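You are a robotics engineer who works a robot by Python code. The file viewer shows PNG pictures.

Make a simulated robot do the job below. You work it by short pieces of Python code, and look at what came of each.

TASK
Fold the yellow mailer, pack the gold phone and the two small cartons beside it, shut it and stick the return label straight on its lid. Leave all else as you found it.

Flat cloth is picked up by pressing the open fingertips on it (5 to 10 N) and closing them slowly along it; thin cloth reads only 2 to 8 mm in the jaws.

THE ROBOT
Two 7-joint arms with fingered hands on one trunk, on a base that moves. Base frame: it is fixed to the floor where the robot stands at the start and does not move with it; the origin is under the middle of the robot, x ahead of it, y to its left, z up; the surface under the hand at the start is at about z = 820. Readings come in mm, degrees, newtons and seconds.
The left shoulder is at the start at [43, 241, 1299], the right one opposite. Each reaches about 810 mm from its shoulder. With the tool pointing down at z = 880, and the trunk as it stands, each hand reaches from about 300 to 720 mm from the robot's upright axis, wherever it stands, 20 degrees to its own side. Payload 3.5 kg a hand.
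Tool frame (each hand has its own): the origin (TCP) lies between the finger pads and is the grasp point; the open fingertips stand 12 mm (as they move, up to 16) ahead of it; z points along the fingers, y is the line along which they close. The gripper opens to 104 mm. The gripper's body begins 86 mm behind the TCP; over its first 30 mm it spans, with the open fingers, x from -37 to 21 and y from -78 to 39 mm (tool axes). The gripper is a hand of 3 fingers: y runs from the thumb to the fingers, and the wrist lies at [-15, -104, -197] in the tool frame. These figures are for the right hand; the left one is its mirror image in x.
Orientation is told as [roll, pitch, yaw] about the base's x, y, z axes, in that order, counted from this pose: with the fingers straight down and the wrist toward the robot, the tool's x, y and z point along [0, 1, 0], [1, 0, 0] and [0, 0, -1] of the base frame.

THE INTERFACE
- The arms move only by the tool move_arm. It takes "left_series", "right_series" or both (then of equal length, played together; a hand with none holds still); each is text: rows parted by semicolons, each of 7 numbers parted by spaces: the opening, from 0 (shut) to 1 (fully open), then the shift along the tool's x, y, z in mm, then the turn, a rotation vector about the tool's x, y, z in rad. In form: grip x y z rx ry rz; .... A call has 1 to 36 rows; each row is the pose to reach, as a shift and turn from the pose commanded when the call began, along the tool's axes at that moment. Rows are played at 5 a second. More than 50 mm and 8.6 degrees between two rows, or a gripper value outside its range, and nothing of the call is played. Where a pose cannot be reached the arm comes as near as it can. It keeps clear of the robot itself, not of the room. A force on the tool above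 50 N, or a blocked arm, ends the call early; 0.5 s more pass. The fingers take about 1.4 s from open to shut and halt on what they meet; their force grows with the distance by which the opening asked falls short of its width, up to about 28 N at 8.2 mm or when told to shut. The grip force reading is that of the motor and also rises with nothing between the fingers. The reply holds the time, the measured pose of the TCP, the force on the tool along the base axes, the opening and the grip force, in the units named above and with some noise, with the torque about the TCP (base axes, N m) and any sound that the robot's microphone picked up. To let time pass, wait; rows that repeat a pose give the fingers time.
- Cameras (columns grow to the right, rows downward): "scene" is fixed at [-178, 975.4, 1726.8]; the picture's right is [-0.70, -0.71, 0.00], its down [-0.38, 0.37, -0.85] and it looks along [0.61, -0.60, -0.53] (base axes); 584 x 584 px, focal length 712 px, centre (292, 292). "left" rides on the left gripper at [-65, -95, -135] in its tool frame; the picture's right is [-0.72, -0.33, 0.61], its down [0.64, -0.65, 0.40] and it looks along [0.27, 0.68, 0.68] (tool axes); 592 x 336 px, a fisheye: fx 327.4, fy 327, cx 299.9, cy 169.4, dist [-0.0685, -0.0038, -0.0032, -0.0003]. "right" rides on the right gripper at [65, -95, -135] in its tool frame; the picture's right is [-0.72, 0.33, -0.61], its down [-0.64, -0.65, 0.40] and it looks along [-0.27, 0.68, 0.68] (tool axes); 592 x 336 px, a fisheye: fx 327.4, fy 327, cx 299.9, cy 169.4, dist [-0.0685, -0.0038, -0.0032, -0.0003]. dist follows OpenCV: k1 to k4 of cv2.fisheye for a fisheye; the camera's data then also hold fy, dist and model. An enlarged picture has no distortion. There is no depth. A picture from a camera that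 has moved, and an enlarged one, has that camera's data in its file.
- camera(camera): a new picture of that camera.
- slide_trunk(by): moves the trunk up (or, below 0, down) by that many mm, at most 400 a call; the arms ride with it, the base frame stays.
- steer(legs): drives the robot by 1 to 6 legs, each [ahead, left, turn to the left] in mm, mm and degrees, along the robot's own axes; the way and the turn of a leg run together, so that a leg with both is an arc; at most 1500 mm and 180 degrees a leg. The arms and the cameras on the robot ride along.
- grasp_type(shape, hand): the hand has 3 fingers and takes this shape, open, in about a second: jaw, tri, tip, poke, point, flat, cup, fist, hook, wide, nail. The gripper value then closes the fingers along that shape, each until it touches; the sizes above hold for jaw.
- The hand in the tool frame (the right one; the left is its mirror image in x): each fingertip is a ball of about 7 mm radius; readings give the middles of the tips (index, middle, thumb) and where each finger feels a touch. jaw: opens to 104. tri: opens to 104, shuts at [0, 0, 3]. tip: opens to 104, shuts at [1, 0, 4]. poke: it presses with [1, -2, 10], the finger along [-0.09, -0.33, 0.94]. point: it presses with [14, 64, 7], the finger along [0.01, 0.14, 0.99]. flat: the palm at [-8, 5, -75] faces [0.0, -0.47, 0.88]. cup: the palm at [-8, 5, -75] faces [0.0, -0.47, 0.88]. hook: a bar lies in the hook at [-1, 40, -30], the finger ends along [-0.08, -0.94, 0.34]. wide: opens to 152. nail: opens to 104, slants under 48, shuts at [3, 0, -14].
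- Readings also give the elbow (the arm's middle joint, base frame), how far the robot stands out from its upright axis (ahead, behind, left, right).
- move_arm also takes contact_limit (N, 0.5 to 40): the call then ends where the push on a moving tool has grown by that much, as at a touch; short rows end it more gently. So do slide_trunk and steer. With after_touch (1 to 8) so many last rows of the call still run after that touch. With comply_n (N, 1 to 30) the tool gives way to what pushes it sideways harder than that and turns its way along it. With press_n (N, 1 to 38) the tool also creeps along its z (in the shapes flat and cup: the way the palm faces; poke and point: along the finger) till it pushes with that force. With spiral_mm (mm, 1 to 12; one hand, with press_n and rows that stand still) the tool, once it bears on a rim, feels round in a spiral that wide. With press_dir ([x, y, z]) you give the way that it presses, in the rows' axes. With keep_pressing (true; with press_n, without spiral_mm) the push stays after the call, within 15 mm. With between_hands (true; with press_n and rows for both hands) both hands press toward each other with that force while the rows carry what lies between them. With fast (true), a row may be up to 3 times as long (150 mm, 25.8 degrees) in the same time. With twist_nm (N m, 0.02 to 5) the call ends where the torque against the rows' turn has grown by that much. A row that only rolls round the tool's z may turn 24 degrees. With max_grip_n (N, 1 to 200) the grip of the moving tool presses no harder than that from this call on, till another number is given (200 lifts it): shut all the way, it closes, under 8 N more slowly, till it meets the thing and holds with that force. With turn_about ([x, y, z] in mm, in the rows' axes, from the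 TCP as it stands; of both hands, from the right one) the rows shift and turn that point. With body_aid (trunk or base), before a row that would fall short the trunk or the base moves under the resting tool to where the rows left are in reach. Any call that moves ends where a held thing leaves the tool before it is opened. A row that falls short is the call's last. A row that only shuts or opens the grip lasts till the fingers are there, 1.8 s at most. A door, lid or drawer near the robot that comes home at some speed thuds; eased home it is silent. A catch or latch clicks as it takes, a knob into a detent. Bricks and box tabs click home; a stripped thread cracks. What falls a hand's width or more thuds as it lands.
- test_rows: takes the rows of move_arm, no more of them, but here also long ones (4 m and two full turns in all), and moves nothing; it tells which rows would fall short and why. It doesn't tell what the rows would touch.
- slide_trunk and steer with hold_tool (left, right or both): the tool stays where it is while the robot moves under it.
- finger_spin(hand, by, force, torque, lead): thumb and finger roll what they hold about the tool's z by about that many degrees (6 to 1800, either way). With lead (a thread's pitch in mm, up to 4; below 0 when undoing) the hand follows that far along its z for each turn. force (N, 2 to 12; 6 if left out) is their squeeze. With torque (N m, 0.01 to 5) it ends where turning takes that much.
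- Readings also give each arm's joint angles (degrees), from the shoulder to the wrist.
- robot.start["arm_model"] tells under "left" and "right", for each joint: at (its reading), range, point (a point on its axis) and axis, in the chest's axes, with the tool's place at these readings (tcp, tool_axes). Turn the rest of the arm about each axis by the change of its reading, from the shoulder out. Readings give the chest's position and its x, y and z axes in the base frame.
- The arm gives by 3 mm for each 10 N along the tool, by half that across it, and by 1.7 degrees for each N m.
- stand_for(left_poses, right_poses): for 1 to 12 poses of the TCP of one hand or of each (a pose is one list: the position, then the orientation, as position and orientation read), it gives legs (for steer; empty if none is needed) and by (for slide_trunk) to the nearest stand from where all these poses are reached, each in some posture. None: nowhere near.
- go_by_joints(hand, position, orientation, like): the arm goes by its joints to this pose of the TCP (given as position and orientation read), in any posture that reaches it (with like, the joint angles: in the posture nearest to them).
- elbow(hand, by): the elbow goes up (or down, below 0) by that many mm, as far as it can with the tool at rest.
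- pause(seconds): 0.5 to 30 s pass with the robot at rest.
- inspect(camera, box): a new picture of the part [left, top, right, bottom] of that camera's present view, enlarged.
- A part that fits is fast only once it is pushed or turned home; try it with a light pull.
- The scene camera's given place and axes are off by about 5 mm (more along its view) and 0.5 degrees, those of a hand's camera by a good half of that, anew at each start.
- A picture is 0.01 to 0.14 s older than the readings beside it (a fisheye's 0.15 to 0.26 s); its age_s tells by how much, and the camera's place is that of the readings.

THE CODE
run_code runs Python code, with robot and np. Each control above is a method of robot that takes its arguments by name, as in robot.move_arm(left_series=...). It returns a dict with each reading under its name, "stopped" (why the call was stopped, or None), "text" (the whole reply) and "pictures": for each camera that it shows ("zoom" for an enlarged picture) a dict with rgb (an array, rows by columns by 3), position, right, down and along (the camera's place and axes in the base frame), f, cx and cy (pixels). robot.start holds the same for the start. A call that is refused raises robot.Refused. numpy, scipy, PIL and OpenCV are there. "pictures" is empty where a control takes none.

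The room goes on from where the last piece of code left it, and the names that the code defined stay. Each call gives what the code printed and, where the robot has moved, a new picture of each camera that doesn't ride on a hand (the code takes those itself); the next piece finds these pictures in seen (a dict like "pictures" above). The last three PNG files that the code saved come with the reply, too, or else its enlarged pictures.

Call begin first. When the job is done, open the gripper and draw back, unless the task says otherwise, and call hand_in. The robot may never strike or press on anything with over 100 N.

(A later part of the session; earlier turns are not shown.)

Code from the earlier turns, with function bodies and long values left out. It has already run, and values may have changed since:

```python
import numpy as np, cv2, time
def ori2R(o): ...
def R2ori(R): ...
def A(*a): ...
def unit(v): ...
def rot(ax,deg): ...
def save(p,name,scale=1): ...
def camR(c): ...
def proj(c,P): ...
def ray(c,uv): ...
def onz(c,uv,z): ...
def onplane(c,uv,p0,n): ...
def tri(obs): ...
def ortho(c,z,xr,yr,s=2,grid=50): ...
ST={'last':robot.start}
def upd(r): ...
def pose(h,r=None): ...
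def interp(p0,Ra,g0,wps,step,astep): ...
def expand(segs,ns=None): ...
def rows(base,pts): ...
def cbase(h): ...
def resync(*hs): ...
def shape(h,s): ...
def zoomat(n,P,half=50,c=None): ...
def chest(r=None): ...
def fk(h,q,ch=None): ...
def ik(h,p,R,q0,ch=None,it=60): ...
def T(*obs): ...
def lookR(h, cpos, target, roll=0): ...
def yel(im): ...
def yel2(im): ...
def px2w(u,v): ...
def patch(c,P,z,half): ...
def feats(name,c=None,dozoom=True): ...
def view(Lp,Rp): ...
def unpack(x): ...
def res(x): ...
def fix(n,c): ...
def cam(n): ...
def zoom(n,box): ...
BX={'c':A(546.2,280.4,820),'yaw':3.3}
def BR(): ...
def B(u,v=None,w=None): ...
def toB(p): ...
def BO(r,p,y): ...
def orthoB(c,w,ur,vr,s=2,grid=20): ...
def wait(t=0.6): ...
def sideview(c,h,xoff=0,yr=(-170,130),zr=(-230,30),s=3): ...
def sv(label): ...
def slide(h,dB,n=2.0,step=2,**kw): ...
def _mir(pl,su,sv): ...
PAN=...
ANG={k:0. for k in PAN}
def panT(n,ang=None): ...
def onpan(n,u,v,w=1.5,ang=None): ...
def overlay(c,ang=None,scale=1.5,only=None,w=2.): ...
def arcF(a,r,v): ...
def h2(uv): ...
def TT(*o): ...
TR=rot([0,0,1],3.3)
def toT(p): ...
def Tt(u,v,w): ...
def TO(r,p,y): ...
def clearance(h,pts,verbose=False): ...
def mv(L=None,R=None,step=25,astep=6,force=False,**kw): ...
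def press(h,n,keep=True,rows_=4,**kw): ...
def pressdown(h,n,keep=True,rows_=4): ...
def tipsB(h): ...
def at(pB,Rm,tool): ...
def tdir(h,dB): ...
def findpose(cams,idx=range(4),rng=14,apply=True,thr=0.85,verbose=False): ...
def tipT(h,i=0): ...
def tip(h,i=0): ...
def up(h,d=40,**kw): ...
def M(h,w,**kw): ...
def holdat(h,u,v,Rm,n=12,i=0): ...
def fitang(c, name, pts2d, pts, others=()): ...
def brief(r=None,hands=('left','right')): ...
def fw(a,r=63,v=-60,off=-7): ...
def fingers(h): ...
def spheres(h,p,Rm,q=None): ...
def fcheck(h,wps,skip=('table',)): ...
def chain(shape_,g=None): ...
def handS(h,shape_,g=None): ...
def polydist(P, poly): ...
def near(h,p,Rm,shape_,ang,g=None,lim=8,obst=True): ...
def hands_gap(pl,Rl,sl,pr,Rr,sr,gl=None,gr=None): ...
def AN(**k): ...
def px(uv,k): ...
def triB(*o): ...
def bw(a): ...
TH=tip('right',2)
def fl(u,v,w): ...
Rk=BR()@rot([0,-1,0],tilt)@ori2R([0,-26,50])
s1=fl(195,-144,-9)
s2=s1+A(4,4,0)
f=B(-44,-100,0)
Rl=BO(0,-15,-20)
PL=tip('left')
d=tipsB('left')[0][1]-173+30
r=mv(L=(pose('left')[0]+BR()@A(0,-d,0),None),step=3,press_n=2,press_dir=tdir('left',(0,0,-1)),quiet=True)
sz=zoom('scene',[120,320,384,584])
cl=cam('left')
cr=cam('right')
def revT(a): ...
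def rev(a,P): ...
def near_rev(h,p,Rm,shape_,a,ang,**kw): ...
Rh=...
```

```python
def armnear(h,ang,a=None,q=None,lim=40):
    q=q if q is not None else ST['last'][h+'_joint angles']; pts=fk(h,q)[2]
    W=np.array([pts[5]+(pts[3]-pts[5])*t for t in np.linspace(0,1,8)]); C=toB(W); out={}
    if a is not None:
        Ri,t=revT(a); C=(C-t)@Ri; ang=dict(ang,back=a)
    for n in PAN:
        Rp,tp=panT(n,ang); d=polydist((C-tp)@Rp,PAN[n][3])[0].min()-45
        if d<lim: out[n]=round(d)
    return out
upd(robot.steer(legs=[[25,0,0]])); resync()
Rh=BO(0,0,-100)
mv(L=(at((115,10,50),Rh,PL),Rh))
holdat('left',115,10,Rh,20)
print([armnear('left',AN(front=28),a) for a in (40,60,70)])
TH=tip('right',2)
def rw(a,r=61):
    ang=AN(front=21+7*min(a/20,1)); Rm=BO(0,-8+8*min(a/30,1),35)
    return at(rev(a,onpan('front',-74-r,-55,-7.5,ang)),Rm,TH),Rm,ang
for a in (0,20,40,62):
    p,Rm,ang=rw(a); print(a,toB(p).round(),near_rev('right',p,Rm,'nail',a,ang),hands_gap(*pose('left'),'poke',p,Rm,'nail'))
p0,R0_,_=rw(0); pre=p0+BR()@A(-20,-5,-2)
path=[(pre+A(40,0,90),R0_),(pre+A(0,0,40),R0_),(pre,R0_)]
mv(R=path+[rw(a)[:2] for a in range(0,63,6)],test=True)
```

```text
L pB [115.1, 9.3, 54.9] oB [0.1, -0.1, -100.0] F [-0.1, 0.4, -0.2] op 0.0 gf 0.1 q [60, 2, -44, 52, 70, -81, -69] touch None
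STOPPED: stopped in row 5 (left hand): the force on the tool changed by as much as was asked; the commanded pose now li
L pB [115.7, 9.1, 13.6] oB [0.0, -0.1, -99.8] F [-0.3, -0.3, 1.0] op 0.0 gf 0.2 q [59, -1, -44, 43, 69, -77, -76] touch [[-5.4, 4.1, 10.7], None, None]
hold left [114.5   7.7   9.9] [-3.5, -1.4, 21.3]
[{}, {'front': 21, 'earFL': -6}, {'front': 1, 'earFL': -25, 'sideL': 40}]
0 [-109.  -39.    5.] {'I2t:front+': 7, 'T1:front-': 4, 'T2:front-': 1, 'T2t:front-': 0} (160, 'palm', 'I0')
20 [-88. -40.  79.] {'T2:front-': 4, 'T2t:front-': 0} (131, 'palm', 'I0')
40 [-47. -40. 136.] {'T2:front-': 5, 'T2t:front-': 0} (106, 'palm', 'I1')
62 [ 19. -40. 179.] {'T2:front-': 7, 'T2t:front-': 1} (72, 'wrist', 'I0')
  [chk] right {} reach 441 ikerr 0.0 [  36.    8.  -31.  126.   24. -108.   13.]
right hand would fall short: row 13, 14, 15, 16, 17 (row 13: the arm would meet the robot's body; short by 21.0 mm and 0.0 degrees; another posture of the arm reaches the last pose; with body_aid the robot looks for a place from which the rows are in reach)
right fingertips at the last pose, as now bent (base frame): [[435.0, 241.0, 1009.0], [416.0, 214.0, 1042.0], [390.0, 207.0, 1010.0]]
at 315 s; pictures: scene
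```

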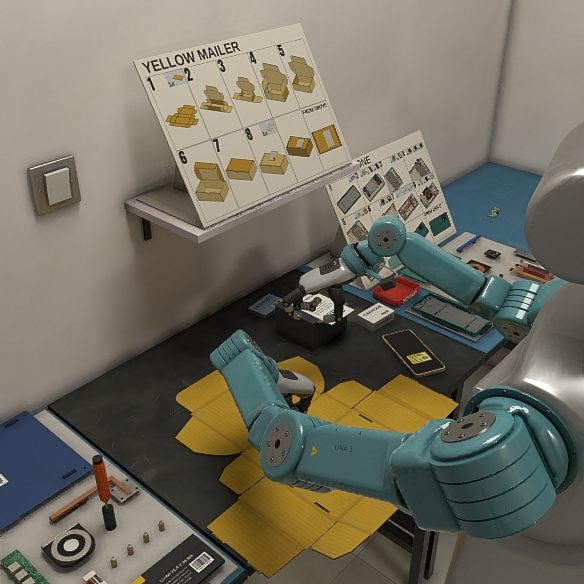

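```python
up('left',25); resync()
holdat('left',115,85,Rh,3)
up('left',15); resync()
r=upd(robot.elbow(hand='left',by=50)); resync(); print(r['left_elbow'])
holdat('left',115,85,Rh,20)
print([armnear('left',AN(front=28),a) for a in (40,60,70)])
def rw(a,r=61):
    ang=AN(front=21+7*min(a/20,1)); Rm=BO(0,-10+10*min(a/30,1),55-15*min(a/40,1))
    return at(rev(a,onpan('front',-74-r,-70,-7.5,ang)),Rm,TH),Rm,ang
for a in (0,20,40,62):
    p,Rm,ang=rw(a); print(a,toB(p).round(),near_rev('right',p,Rm,'nail',a,ang),near_rev('left',*pose('left'),'poke',a,ang,lim=15),hands_gap(*pose('left'),'poke',p,Rm,'nail'))
p0,R0_,_=rw(0); pre=p0+BR()@A(-20,-8,-2)
path=[(pre+A(40,0,90),R0_),(pre+A(0,0,40),R0_),(pre,R0_)]
mv(R=path+[rw(a)[:2] for a in range(0,63,6)],test=True)
```

```text
!! off left 12.2 mm 0.6 deg
STOPPED: stopped in row 4 (left hand): the force on the tool changed by as much as was asked; the commanded pose now li
L pB [115.6, 89.3, 13.9] oB [0.0, -0.1, -100.3] F [-0.3, 0.4, 0.7] op 0.0 gf 0.0 q [56, 9, -41, 52, 72, -82, -79] touch [[-4.8, 2.6, 11.5], None, None]
hold left [113.7  89.3  10.1] [0.0, -0.4, 2.3]
[295.0, 581.1, 1103.3]
STOPPED: stopped in row 4 (left hand): the force on the tool changed by as much as was asked; the commanded pose now li
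L pB [118.6, 85.3, 14.9] oB [0.0, -0.1, -100.3] F [-0.8, 1.9, 1.6] op 0.0 gf 0.2 q [68, 16, -74, 51, 101, -67, -78] touch [[-5.6, 4.3, 11.0], None, None]
hold left [116.8  83.7  12. ] [-1.9, -4.7, 16.5]
[{}, {}, {'earFL': 25}]
0 [-116.  -46.    6.] {'I2:front+': 7, 'I2t:front+': 4, 'T1:front+': 6, 'T1:front-': -2, 'T2:front-': 1, 'T2t:front-': 0} {'I1:back+': 13, 'I2:back+': 5, 'I2t:back+': 0} (189, 'palm', 'I0')
20 [-92. -50.  79.] {'T1:front-': 5, 'T2:front-': 3, 'T2t:front-': 0} {'I1:back+': 13, 'I2:back+': 5, 'I2t:back+': 0} (158, 'palm', 'I0')
40 [-48. -53. 136.] {'T2:front-': 5, 'T2t:front-': 0} {'I1:back+': 13, 'I2:back+': 5, 'I2t:back+': 0} (135, 'palm', 'I1')
62 [ 18. -53. 179.] {'T2:front-': 6, 'T2t:front-': 1} {'I1:back+': 13, 'I2:back+': 5, 'I2t:back+': 0} (120, 'palm', 'I1')
  [chk] right {} reach 443 ikerr 0.0 [  35.    9.  -27.  127.   29. -108.    7.]
every row is in reach
right fingertips at the last pose, as now bent (base frame): [[432.0, 231.0, 1011.0], [415.0, 202.0, 1044.0], [391.0, 193.0, 1012.0]]
at 324 s; pictures: scene
```

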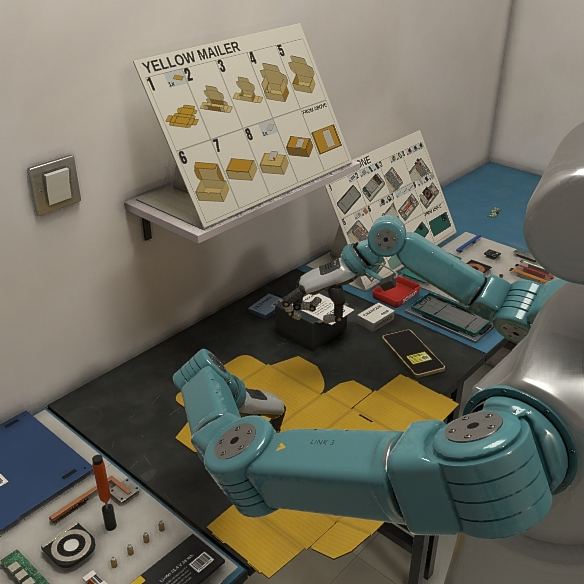

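```python
def rw(a,r=62):
    ang=AN(front=21+7*min(a/20,1)); Rm=BO(0,-20+20*min(a/30,1),52-12*min(a/40,1))
    return at(rev(a,onpan('front',-74-r,-70,-7.5,ang)),Rm,TH),Rm,ang
p0,R0_,_=rw(0); pre=p0+BR()@A(-19,-8,0)
print(near('right',pre,R0_,'nail',ANG),near('right',p0,R0_,'nail',ANG))
path=[(pre+A(40,0,90),R0_),(pre+A(0,0,40),R0_),(pre,R0_)]
r=mv(R=path+[rw(a)[:2] for a in range(0,63,6)],test=True)
if 'every row' in r['text']:
    mv(R=path[:2],quiet=True); mv(R=[path[2],(p0,R0_)],step=6); print(tipsB('right'))
    mv(R=[rw(a)[:2] for a in range(3,31,3)],hold=3); brief(None,('left',))
    wait(); save(cam('right'),'a.png',2)
```

```text
{'I2t:front+': 6} {'T1:front+': 6, 'T1:front-': 1, 'T2:front-': 2, 'T2t:front-': 0}
  [chk] right {} reach 441 ikerr 1.6 [  34.    5.  -24.  127.   26. -111.    3.]
every row is in reach
right fingertips at the last pose, as now bent (base frame): [[432.0, 231.0, 1012.0], [415.0, 202.0, 1045.0], [391.0, 193.0, 1013.0]]
R pB [-114.4, -46.0, 13.5] oB [0.0, -20.0, 52.2] F [-0.7, -0.4, 0.0] op 41.3 gf 0.1 q [-13, 30, -30, 131, 27, -43, -15] touch [None, None, [-9.4, -43.1, -30.6]]
[[-102.1  -28.4   36.6]
 [-119.   -66.8   56.4]
 [-135.2  -71.4   17.3]]
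R pB [-74.8, -51.1, 110.5] oB [0.0, -0.2, 43.4] F [-0.77, -0.1, -1.15] op 41.3 gf 0.0 q [14, 12, -31, 140, 20, -101, 3] touch [None, None, [-1.7, -24.4, -17.4]]
L pB [119.9, 81.4, 8.0] oB [0.1, -0.1, -100.3] F [-1.09, -2.36, 20.87] op 0.0 gf 0.1 q [68, 15, -74, 48, 101, -67, -80] touch [[-6.6, -11.3, 4.5], None, None]
at 334 s; pictures: scene, a.png
```

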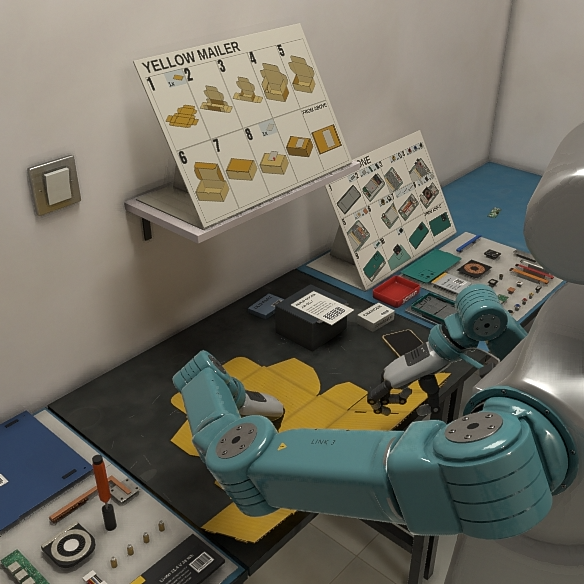

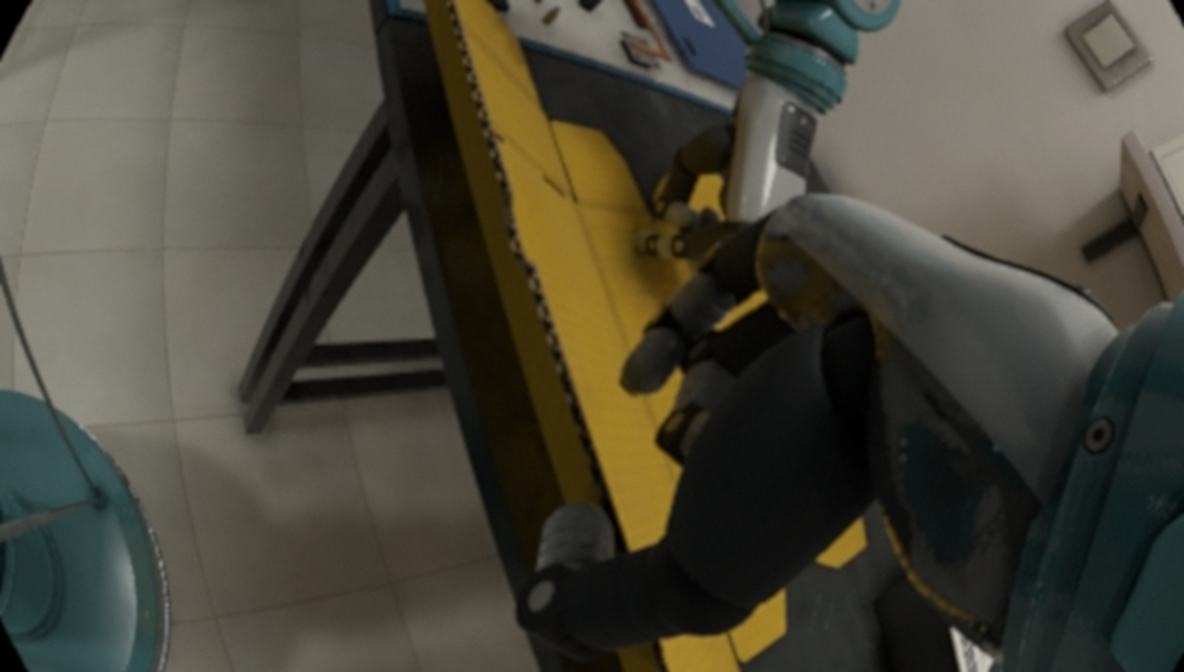

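```python
mv(R=[rw(30,57)[:2]]+[rw(a,56)[:2] for a in range(33,49,3)],hold=3); brief(None,('left',))
wait(); save(cam('right'),'a.png',2); save(zoom('scene',[150,300,450,584]),'b.png',1.5)
```

```text
R pB [-24.7, -53.5, 151.2] oB [0.1, 0.0, 40.2] F [-1.24, -0.39, -1.0] op 42.2 gf 0.1 q [29, 13, -31, 134, 28, -105, 10] touch [None, None, [-1.1, -23.2, -17.1]]
L pB [119.8, 82.5, 9.4] oB [0.2, -0.1, -100.3] F [-0.18, -0.34, 19.2] op 0.0 gf 0.1 q [68, 15, -74, 48, 101, -67, -80] touch [[-7.3, -9.7, 6.7], None, None]
at 337 s; pictures: scene, a.png, b.png
```

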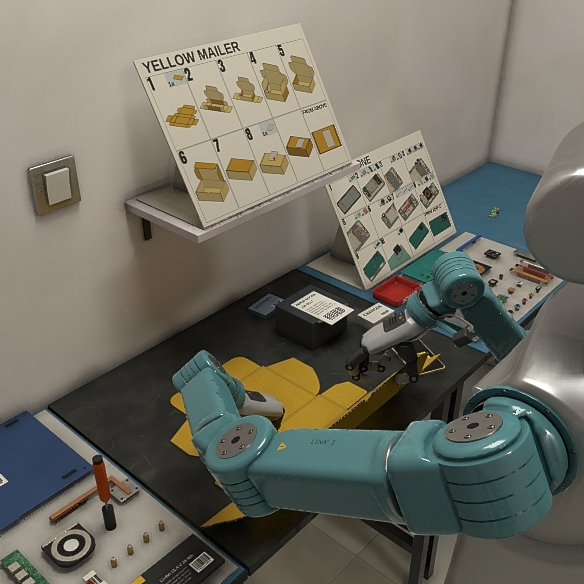

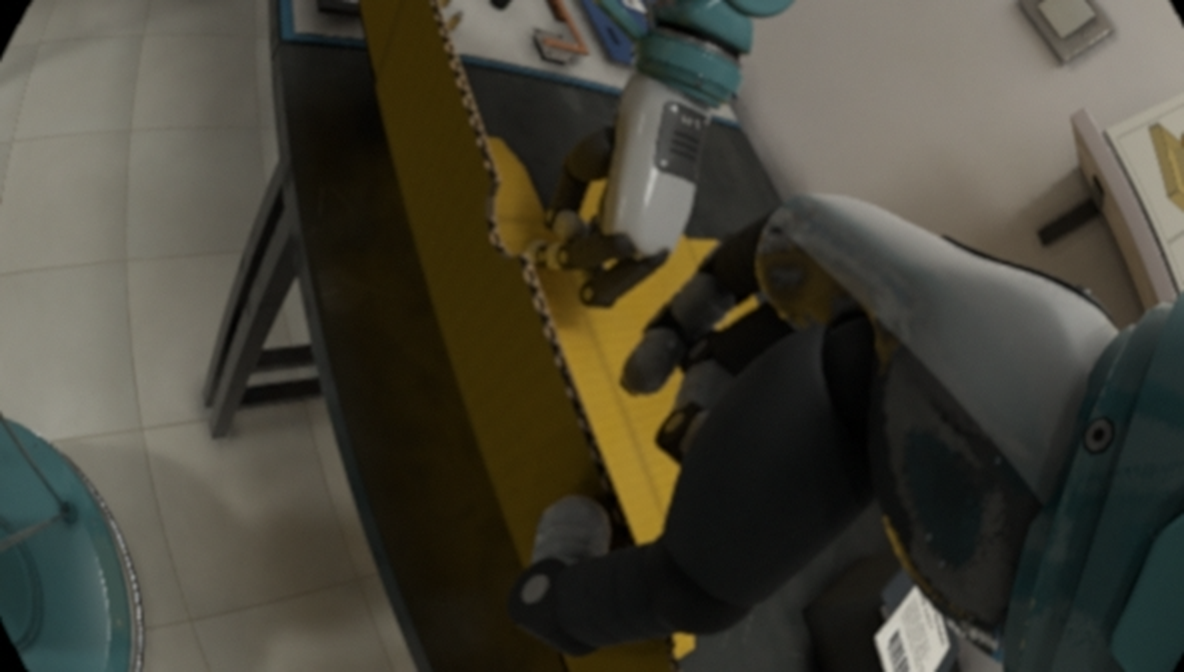

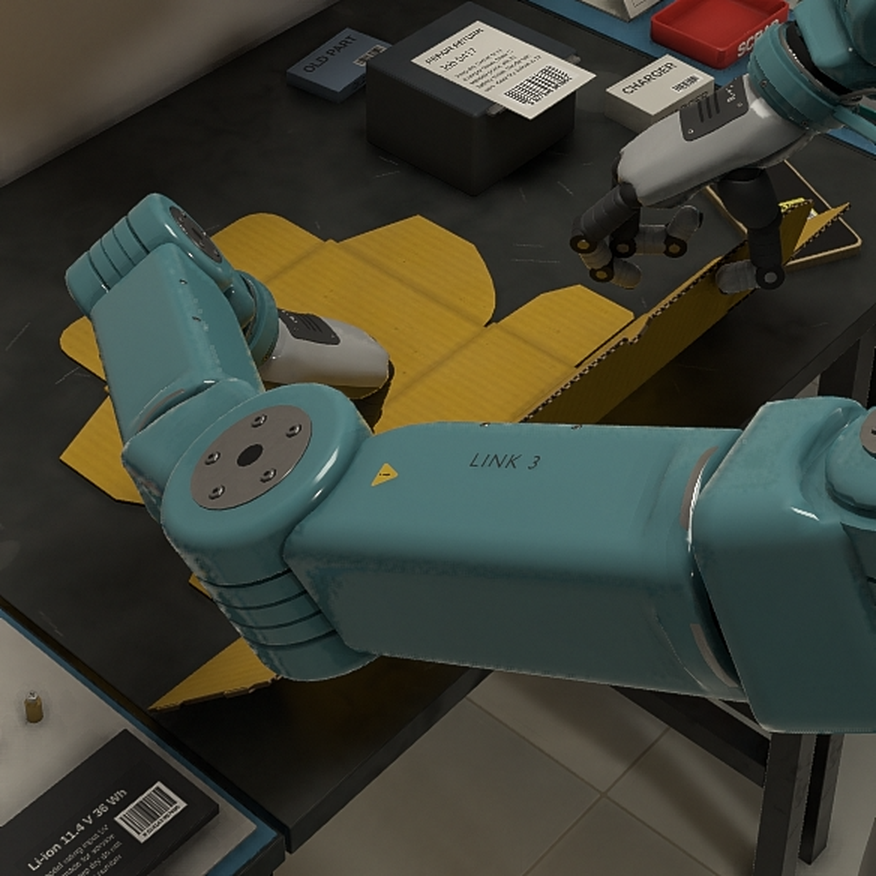

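```python
mv(R=[rw(a,56)[:2] for a in range(52,69,4)],hold=3); brief(None,('left',))
for a in (52,46,40,34):
    mv(R=[rw(a+3,56)[:2],rw(a,56)[:2]],hold=3); print(a)
wait(); save(cam('right'),'a.png',2); save(zoom('scene',[150,300,450,584]),'b.png',1.5)
```

```text
R pB [37.1, -53.6, 183.0] oB [0.0, 0.1, 40.1] F [-0.97, -0.12, -0.08] op 42.2 gf 0.0 q [41, 13, -30, 121, 34, -103, 10] touch [None, None, [-1.4, -23.3, -11.6]]
L pB [119.3, 81.0, 8.5] oB [0.2, -0.1, -100.3] F [0.4, -1.98, 19.34] op 0.0 gf 0.0 q [68, 14, -74, 48, 101, -67, -80] touch [[-8.5, -12.3, 4.7], None, None]
R pB [-13.3, -54.1, 160.1] oB [0.2, 0.1, 40.2] F [-0.56, 0.11, -0.06] op 41.7 gf 0.0 q [33, 16, -32, 132, 31, -104, 14] touch [None, None, [-3.1, -23.2, -16.4]]
52
R pB [-30.9, -52.5, 147.3] oB [0.2, 0.1, 40.2] F [-0.7, -0.2, -0.11] op 42.5 gf 0.1 q [30, 17, -34, 134, 29, -103, 14] touch [None, None, [-1.1, -23.9, -18.1]]
46
R pB [-46.3, -53.5, 133.7] oB [0.2, 0.1, 40.2] F [-0.4, 0.19, -0.19] op 42.1 gf 0.1 q [26, 18, -35, 137, 27, -101, 15] touch [None, None, [-2.3, -23.5, -18.1]]
40
R pB [-61.5, -52.8, 117.7] oB [0.0, 0.0, 42.1] F [0.14, 0.17, -0.4] op 41.6 gf 0.1 q [22, 20, -37, 138, 25, -98, 14] touch None
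34
at 345 s; pictures: scene, a.png, b.png
```

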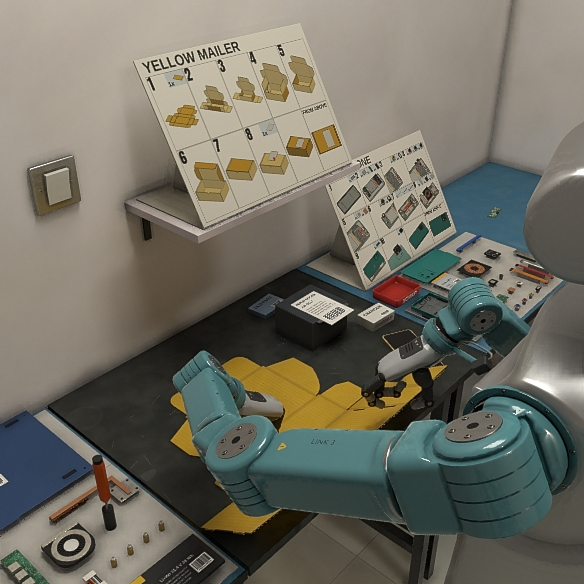

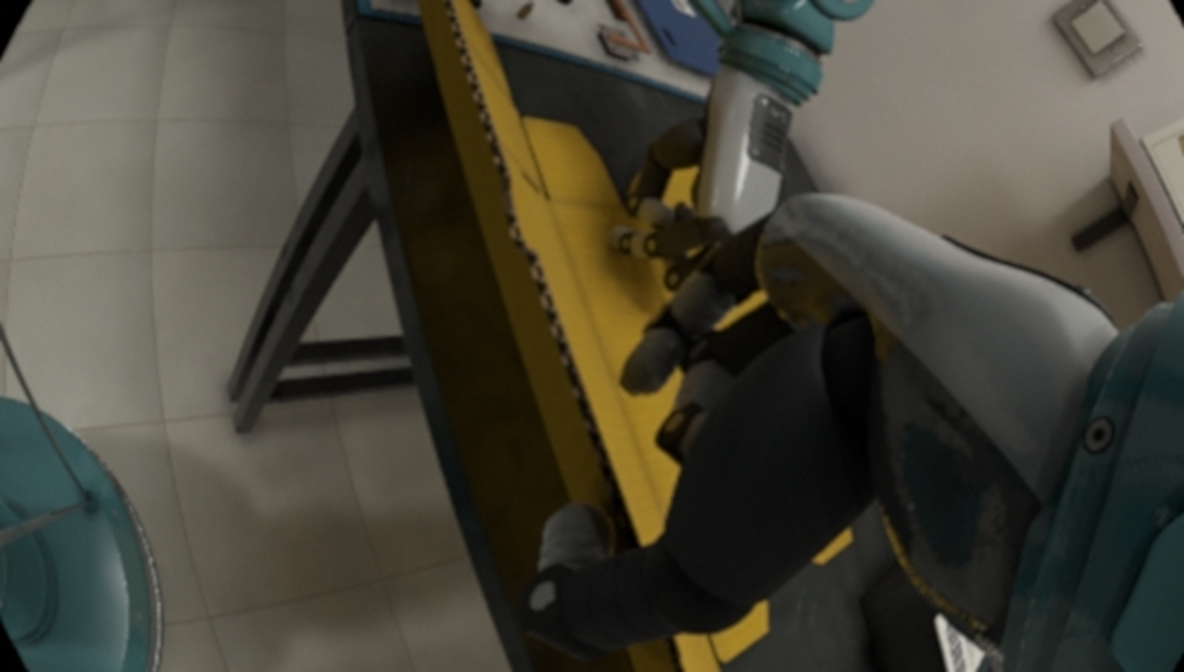

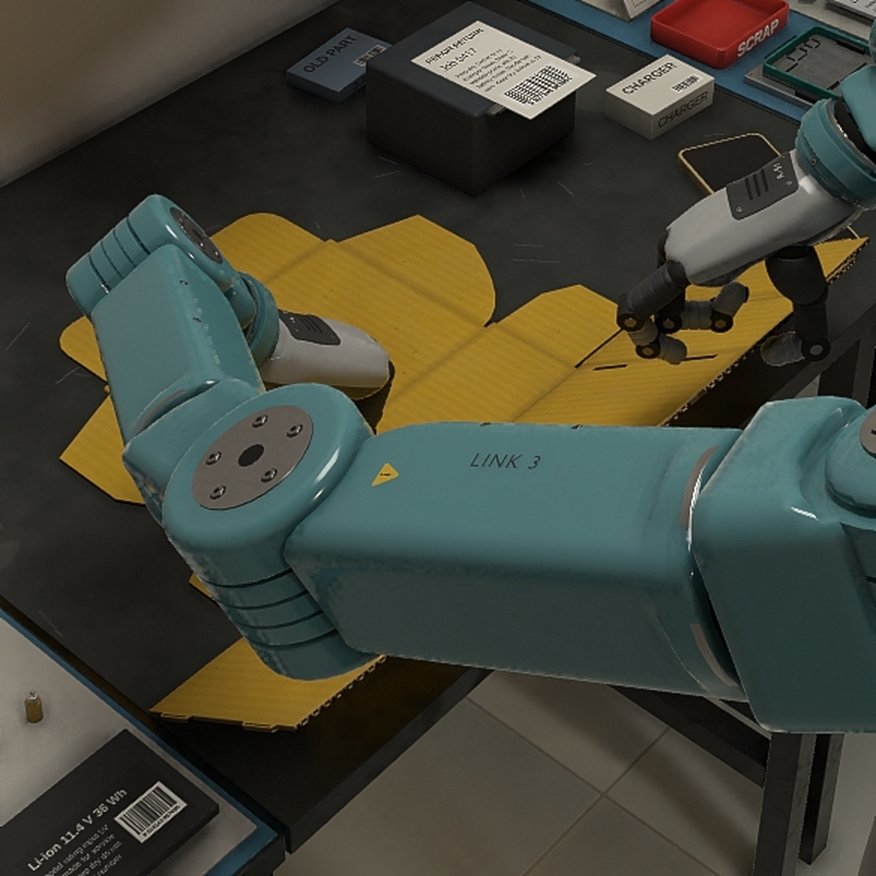

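```python
up('left',170); resync()
mv(L=(B(20,150,190),BO(0,5,-70)),quiet=True)
for a0,a1 in ((32,16),(14,0)):
    mv(R=[rw(a,60)[:2] for a in np.arange(a0,a1-1,-2)],hold=2)
wait(); sz=zoom('scene',[120,300,404,584]); cr=cam('right'); cl=cam('left')
ANG.update(back=37)
findpose([sz,cl,cr],idx=[0,1,2,3,6,7,8],rng=16)
save(overlay(cl,scale=2),'a.png'); save(overlay(sz),'b.png')
```

```text
!! off left 10.5 mm 0.1 deg
R pB [-96.7, -48.5, 66.7] oB [0.0, -9.2, 46.9] F [0.0, 0.12, 0.0] op 41.6 gf 0.0 q [5, 30, -38, 141, 19, -71, 8] touch None
R pB [-112.6, -46.3, 10.0] oB [0.2, -19.9, 51.8] F [-0.06, 0.08, -0.23] op 41.6 gf 0.0 q [-6, 38, -40, 131, 19, -38, 1] touch None
shift [1.6 8. ] turn 0.97 ids [2. 8. 0. 1. 2. 3. 8.] of 7 res [0.9 1.  0.3 0.2 0.6 0.6 0.3]
box T [-146.9   -0.4    0. ] 3.63
at 354 s; pictures: scene, a.png, b.png
```

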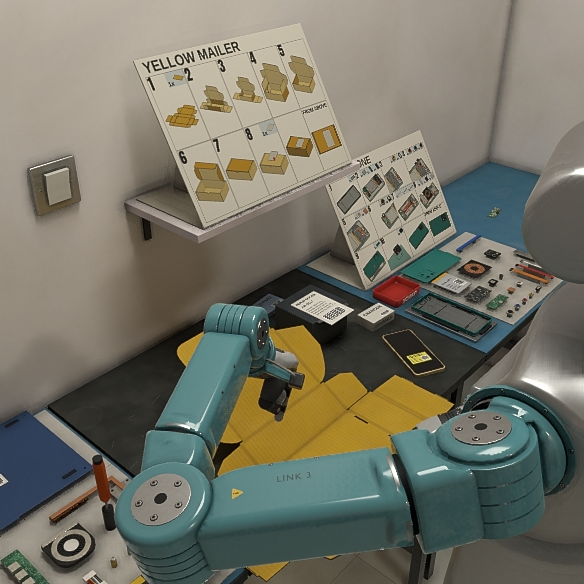

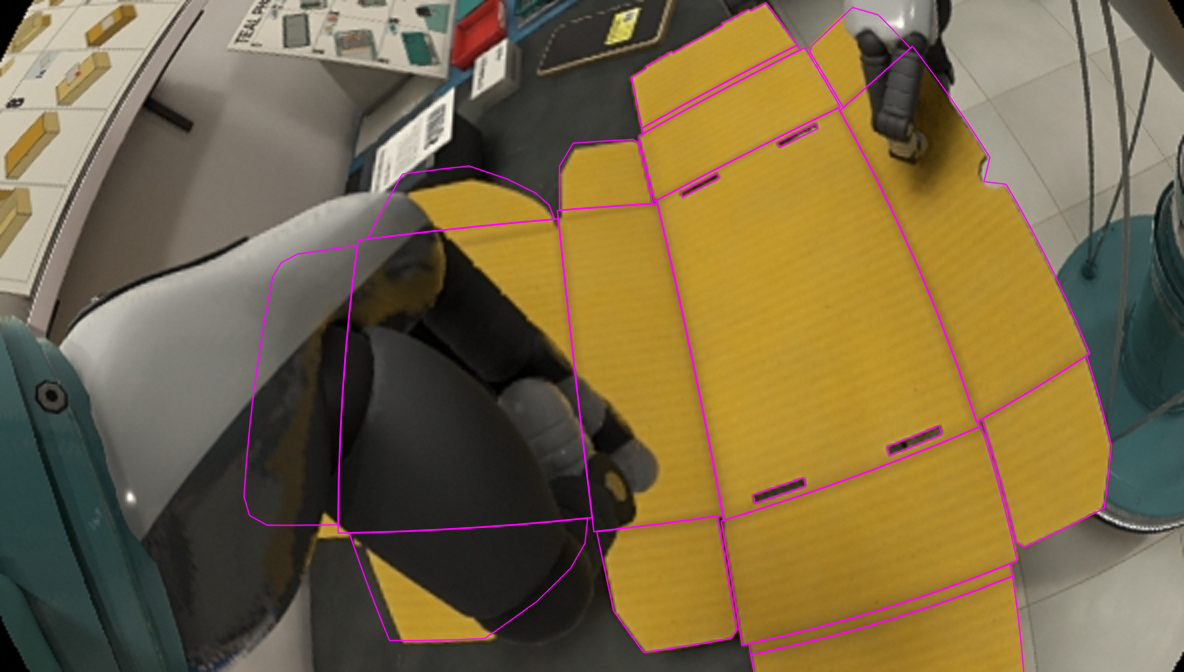

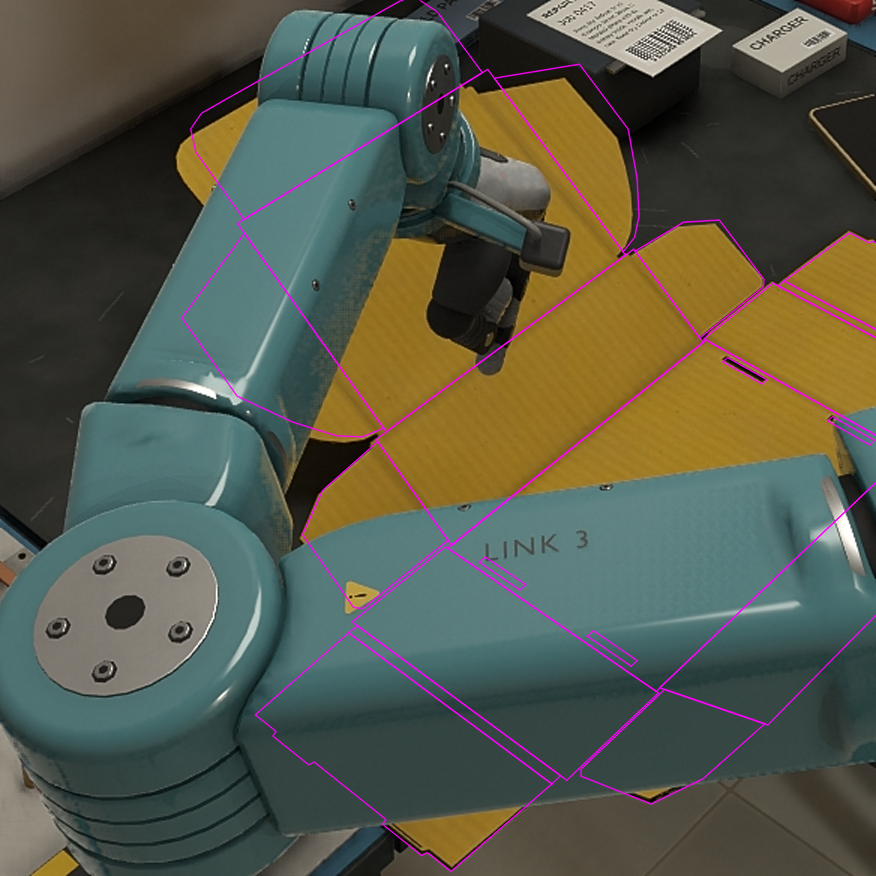

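```python
ANG.update(back=35,lid=-5)
p,Rm=pose('right'); mv(R=[(p+BR()@A(-22,-10,3),None),(p+BR()@A(-22,-30,70),None),(B(40,-220,170),BO(0,-20,70))],quiet=True)
Rh=BO(0,-32,-25)
mv(L=(at((-6,-20,70),Rh,PL),Rh),quiet=True)
holdat('left',-6,-20,Rh,20)
TH=tip('right',2)
def bw(a,e=1,vv=-152,off=-7.5):
    ang=AN(back=a,lid=-5+17*e,dustR=13*e)
    b=np.interp(a,[35,60,118],[30+10*e,60,88])
    Rm=BR()@rot([0,-1,0],b)@ori2R([0,-24,88])
    return at(onpan('dustR',216,vv,off,ang),Rm,TH),Rm,ang
for args in ((35,0,-180,-10),(35,0,-152,-10),(60,),(80,),(100,),(116,)):
    p,Rm,ang=bw(*args); print(args,toB(p).round(),near('right',p,Rm,'nail',ang),'| L',near('left',*pose('left'),'poke',ang,lim=15,obst=False),hands_gap(*pose('left'),'poke',p,Rm,'nail'))
p,Rm,_=bw(35,0,-182,-10)
mv(R=[(p+BR()@A(-25,-10,40),Rm),(p,Rm)]+[bw(a)[:2] for a in range(60,119,8)],test=True)
```

```text
[chk] right {} reach 396 ikerr 11.3 [ 37.  62. -32. 106. 109. -57. -51.]
!! off right 252.3 mm 19.1 deg
STOPPED: stopped in row 5 (left hand): the force on the tool changed by as much as was asked; the commanded pose now li
L pB [-2.9, -19.2, 10.2] oB [-0.1, -32.0, -25.0] F [-0.7, 0.8, 2.0] op 0.0 gf 0.0 q [28, 24, -78, 110, -38, -57, 75] touch [[-2.1, -3.7, 7.7], None, None]
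hold left [ -1.1 -23.    6.5] [-5.8, 2.7, 18.2]
(35, 0, -180, -10) [ 202. -149.   68.] {'I2:dustR+': 7, 'I2t:dustR+': 4} | L {'I1:floor+': 13, 'I2:floor+': 3, 'I2t:floor+': -3, 'T1:floor+': 11} (184, 'M0', 'I0')
(35, 0, -152, -10) [ 202. -121.   68.] {'I2:lid+': 7, 'I2t:lid+': 4, 'I2t:dustR+': 5, 'T1:dustR-': 3, 'T2:dustR-': 3, 'T2t:dustR-': 2} | L {'I1:floor+': 13, 'I2:floor+': 3, 'I2t:floor+': -3, 'T1:floor+': 11} (172, 'M0', 'I0')
(60,) [ 132. -122.  132.] {'T1:dustR-': 5, 'T2:dustR-': 2, 'T2t:dustR-': 0} | L {'I1:floor+': 13, 'I2:floor+': 3, 'I2t:floor+': -3, 'T1:floor+': 11} (123, 'palm', 'I0')
(80,) [  84. -122.  144.] {'T1:dustR-': 6, 'T2:dustR-': 2, 'T2t:dustR-': 0} | L {'I1:floor+': 13, 'I2:floor+': 3, 'I2t:floor+': -3, 'T1:floor+': 11} (92, 'palm', 'I0')
(100,) [  35. -122.  139.] {'M1:dustR+': 6, 'T1:dustR-': 6, 'T2:dustR-': 2, 'T2t:dustR-': 0} | L {'I1:floor+': 13, 'I2:floor+': 3, 'I2t:floor+': -3, 'T1:floor+': 11} (68, 'palm', 'I0')
(116,) [  -1. -122.  122.] {'M1:dustR+': 2, 'M2:dustR+': 5, 'M2t:dustR+': 8, 'T1:dustR-': 6, 'T2:dustR-': 2, 'T2t:dustR-': 0} | L {'I1:floor+': 13, 'I2:floor+': 3, 'I2t:floor+': -3, 'T1:floor+': 11} (58, 'palm', 'I1')
  [chk] right {} reach 554 ikerr 0.2 [ -10.   30.   -8.  116.  113.  -42. -172.]
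every row is in reach
right fingertips at the last pose, as now bent (base frame): [[382.0, 168.0, 942.0], [368.0, 124.0, 952.0], [408.0, 119.0, 939.0]]
at 362 s; pictures: scene
```

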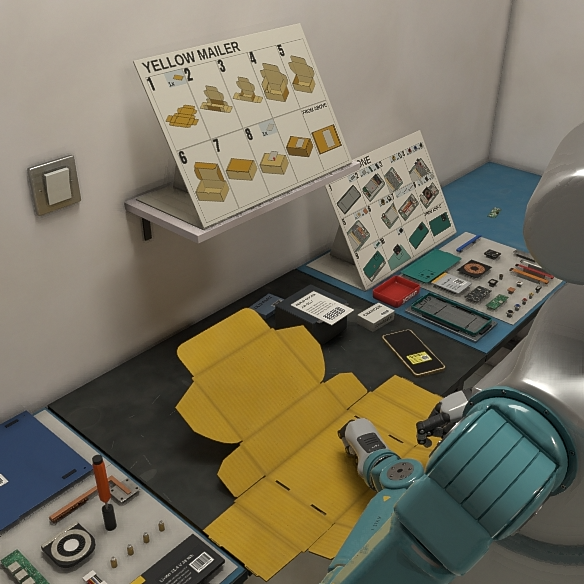

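```python
_mv1=globals().get('_mv1',mv)
def mv(L=None,R=None,**kw):
    r=_mv1(L=L,R=R,**kw)
    if not kw.get('test') and ('out of reach' in r['text'] or 'fall short' in r['text'] or 'fell short' in r['text']):
        brief(r); resync(); raise RuntimeError('fell short')
    return r
def brief(r=None,hands=('left','right')):
    r=r or ST['last']
    if r.get('stopped'): print('STOPPED:',r['stopped'][:110])
    for h in hands:
        print(h[0].upper(),'pB',toB(r[h+'_position']).round(1).tolist(),'oB',R2ori(BR().T@ori2R(r[h+'_orientation'])).round(1).tolist(),'F',r.get(h+'_mean force',r[h+'_contact_force']),'op',r[h+'_opening'],'gf',r[h+'_finger_force'],'q',[int(round(x)) for x in r[h+'_joint angles']],'touch',r.get(h+'_touch'))
    known=('time_s','left_','right_','trunk','robot x','stands out','chest','left joints allow','right joints allow','stopped in')
    for l in r['text'].split('\n'):
        if not l.startswith(known): print('  >',l)
wait(); brief(); resync('right')
sz=zoom('scene',[160,300,444,584]); cr=cam('right'); cl=cam('left')
findpose([sz,cl,cr],idx=[0,1,2,3,6,7,8],rng=16)
save(overlay(cr,scale=2),'a.png'); save(overlay(sz),'b.png')
```

```text
L pB [-4.7, -19.6, 8.7] oB [-0.4, -33.0, -24.6] F [-5.38, 2.69, 19.94] op 0.0 gf 0.0 q [27, 24, -78, 109, -40, -56, 76] touch [[-4.2, 4.4, 11.2], None, None]
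R pB [-140.2, -77.6, 61.9] oB [-0.0, -20.0, 51.0] F [0.18, -0.38, -0.06] op 41.6 gf 0.1 q [-12, 46, -33, 144, 20, -43, 4] touch None
shift [ 1.  -0.6] turn -0.11 ids [0. 1. 3. 6. 8. 2. 3.] of 7 res [0.4 0.5 0.3 0.7 0.4 0.7 0.6]
box T [-146.   -1.    0.] 3.52
at 362 s; pictures: scene, a.png, b.png
```

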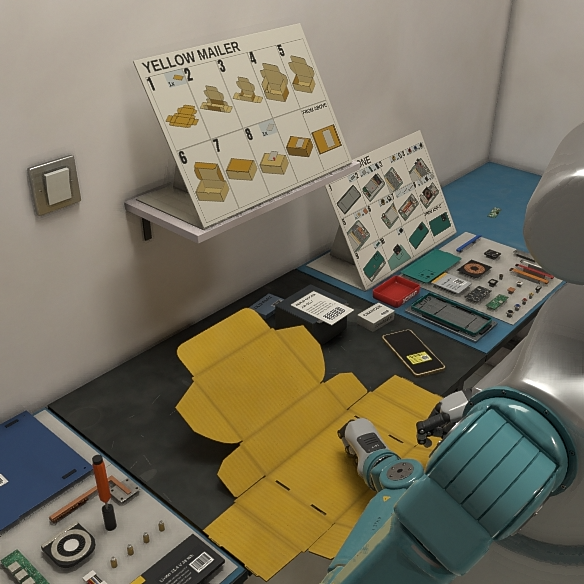

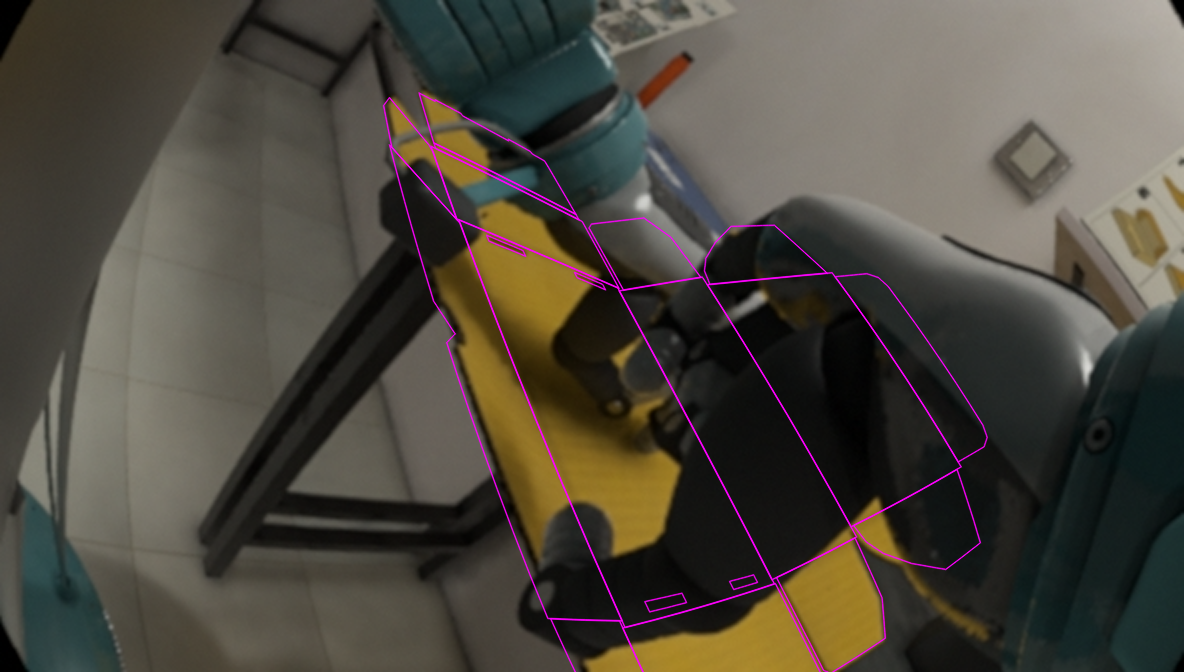

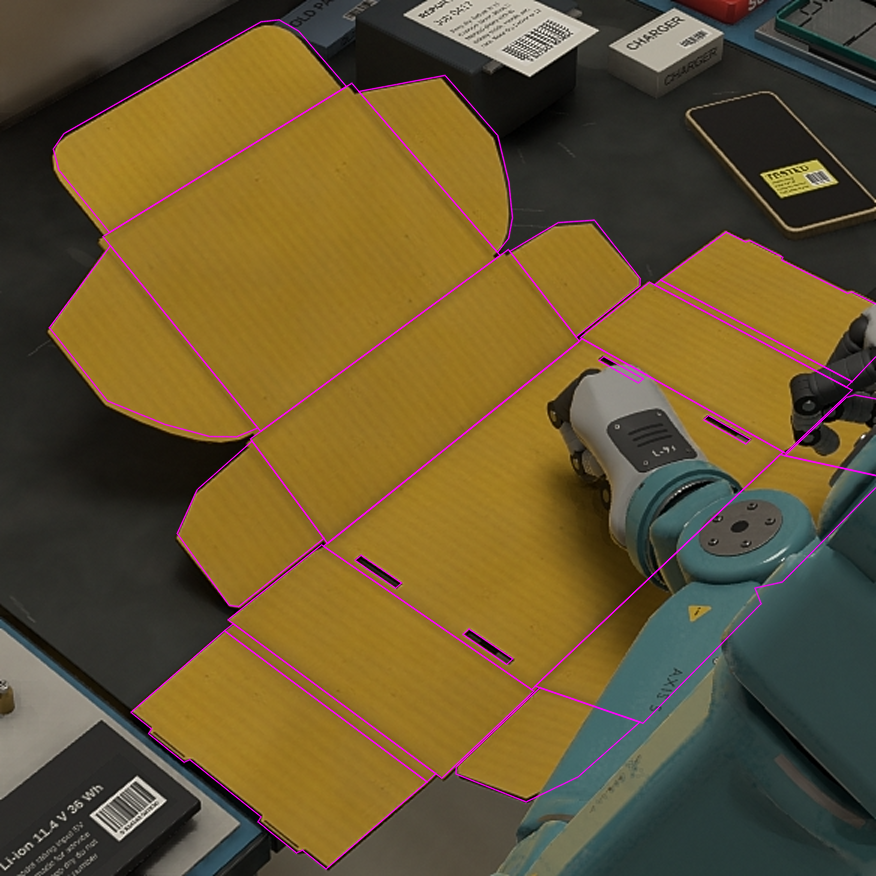

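```python
def bw(a,e=1,vv=-153,off=-7.5):
    ang=AN(back=a,lid=-5+17*e,dustR=13*e)
    b=np.interp(a,[35,60,118],[30+10*e,60,84])
    Rm=BR()@rot([0,-1,0],b)@ori2R([0,-26,86])
    return at(onpan('dustR',216,vv,off,ang),Rm,TH),Rm,ang
p,Rm,_=bw(34,0,-183,-10)
mv(R=[(B(-110,-150,85),BO(0,-20,55)),(B(60,-200,150),BO(0,-25,65)),(p+BR()@A(-25,-8,40),Rm)])
mv(R=[(p,Rm),bw(34,0,-153,-10)[:2]],step=6,contact_limit=3)
wait(); save(cam('right'),'a.png',2); save(zoom('scene',[230,280,380,430]),'b.png',1.5)
```

```text
R pB [179.8, -160.7, 106.3] oB [-33.2, -24.6, 100.2] F [-0.6, -0.1, -0.4] op 41.6 gf 0.1 q [48, 31, -33, 64, 108, -65, -109] touch None
R pB [204.3, -123.6, 65.0] oB [-33.2, -24.6, 100.2] F [0.5, 0.5, 1.5] op 41.6 gf 0.1 q [52, 20, -33, 47, 106, -64, -118] touch None
at 371 s; pictures: scene, a.png, b.png
```

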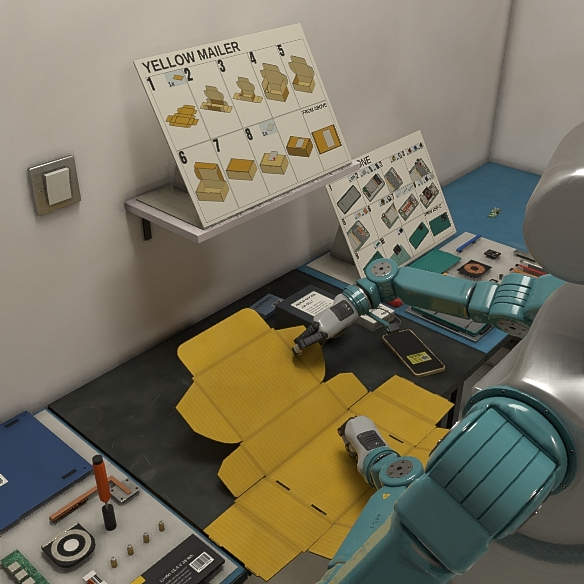

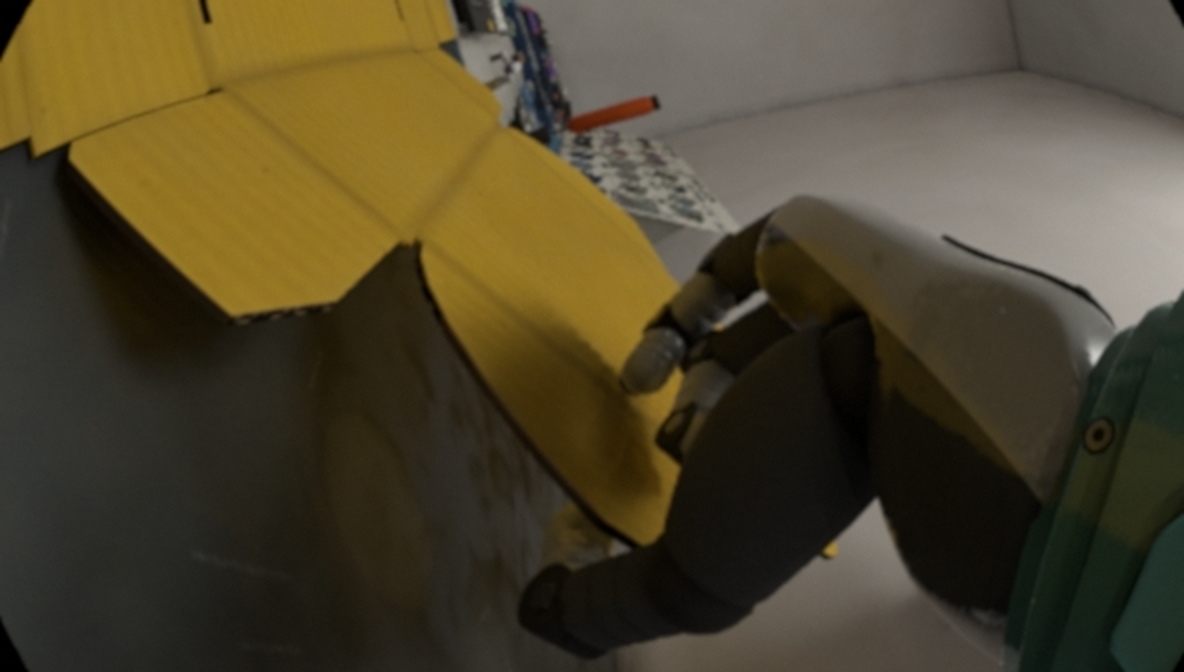

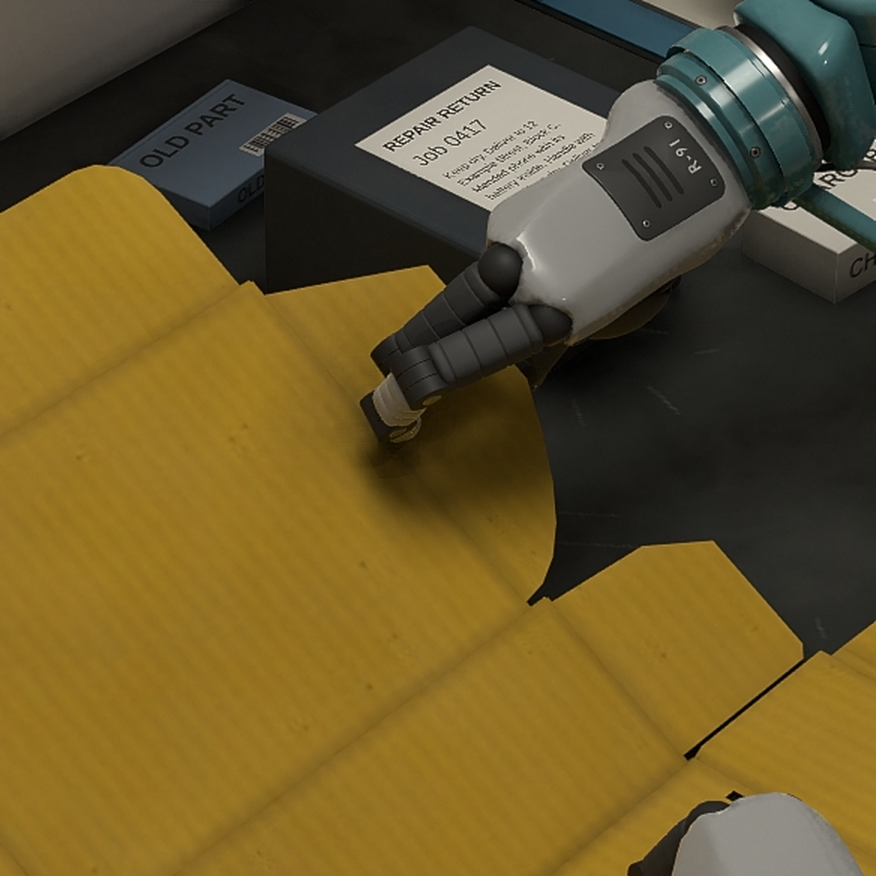

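```python
mv(R=[bw(a,(a-35)/25)[:2] for a in range(38,61,3)]+[bw(a)[:2] for a in range(64,91,4)],hold=3); brief(None,('left',))
wait(); ang=bw(88)[2]; sz=zoom('scene',[170,230,470,530]); save(overlay(sz,ang),'b.png'); save(overlay(cam('right'),ang,2),'a.png')
```

```text
R pB [65.1, -123.3, 144.0] oB [-74.9, -11.3, 113.9] F [1.61, -0.37, -0.59] op 42.5 gf 0.0 q [10, 38, -18, 110, 109, -40, -142] touch [None, None, [6.3, -25.4, -20.0]]
L pB [-2.0, -22.7, 11.5] oB [-0.6, -33.0, -24.4] F [0.76, -5.07, 20.12] op 0.0 gf 0.1 q [28, 23, -78, 109, -40, -56, 76] touch [[-5.1, -2.1, 10.0], None, None]
at 376 s; pictures: scene, b.png, a.png
```

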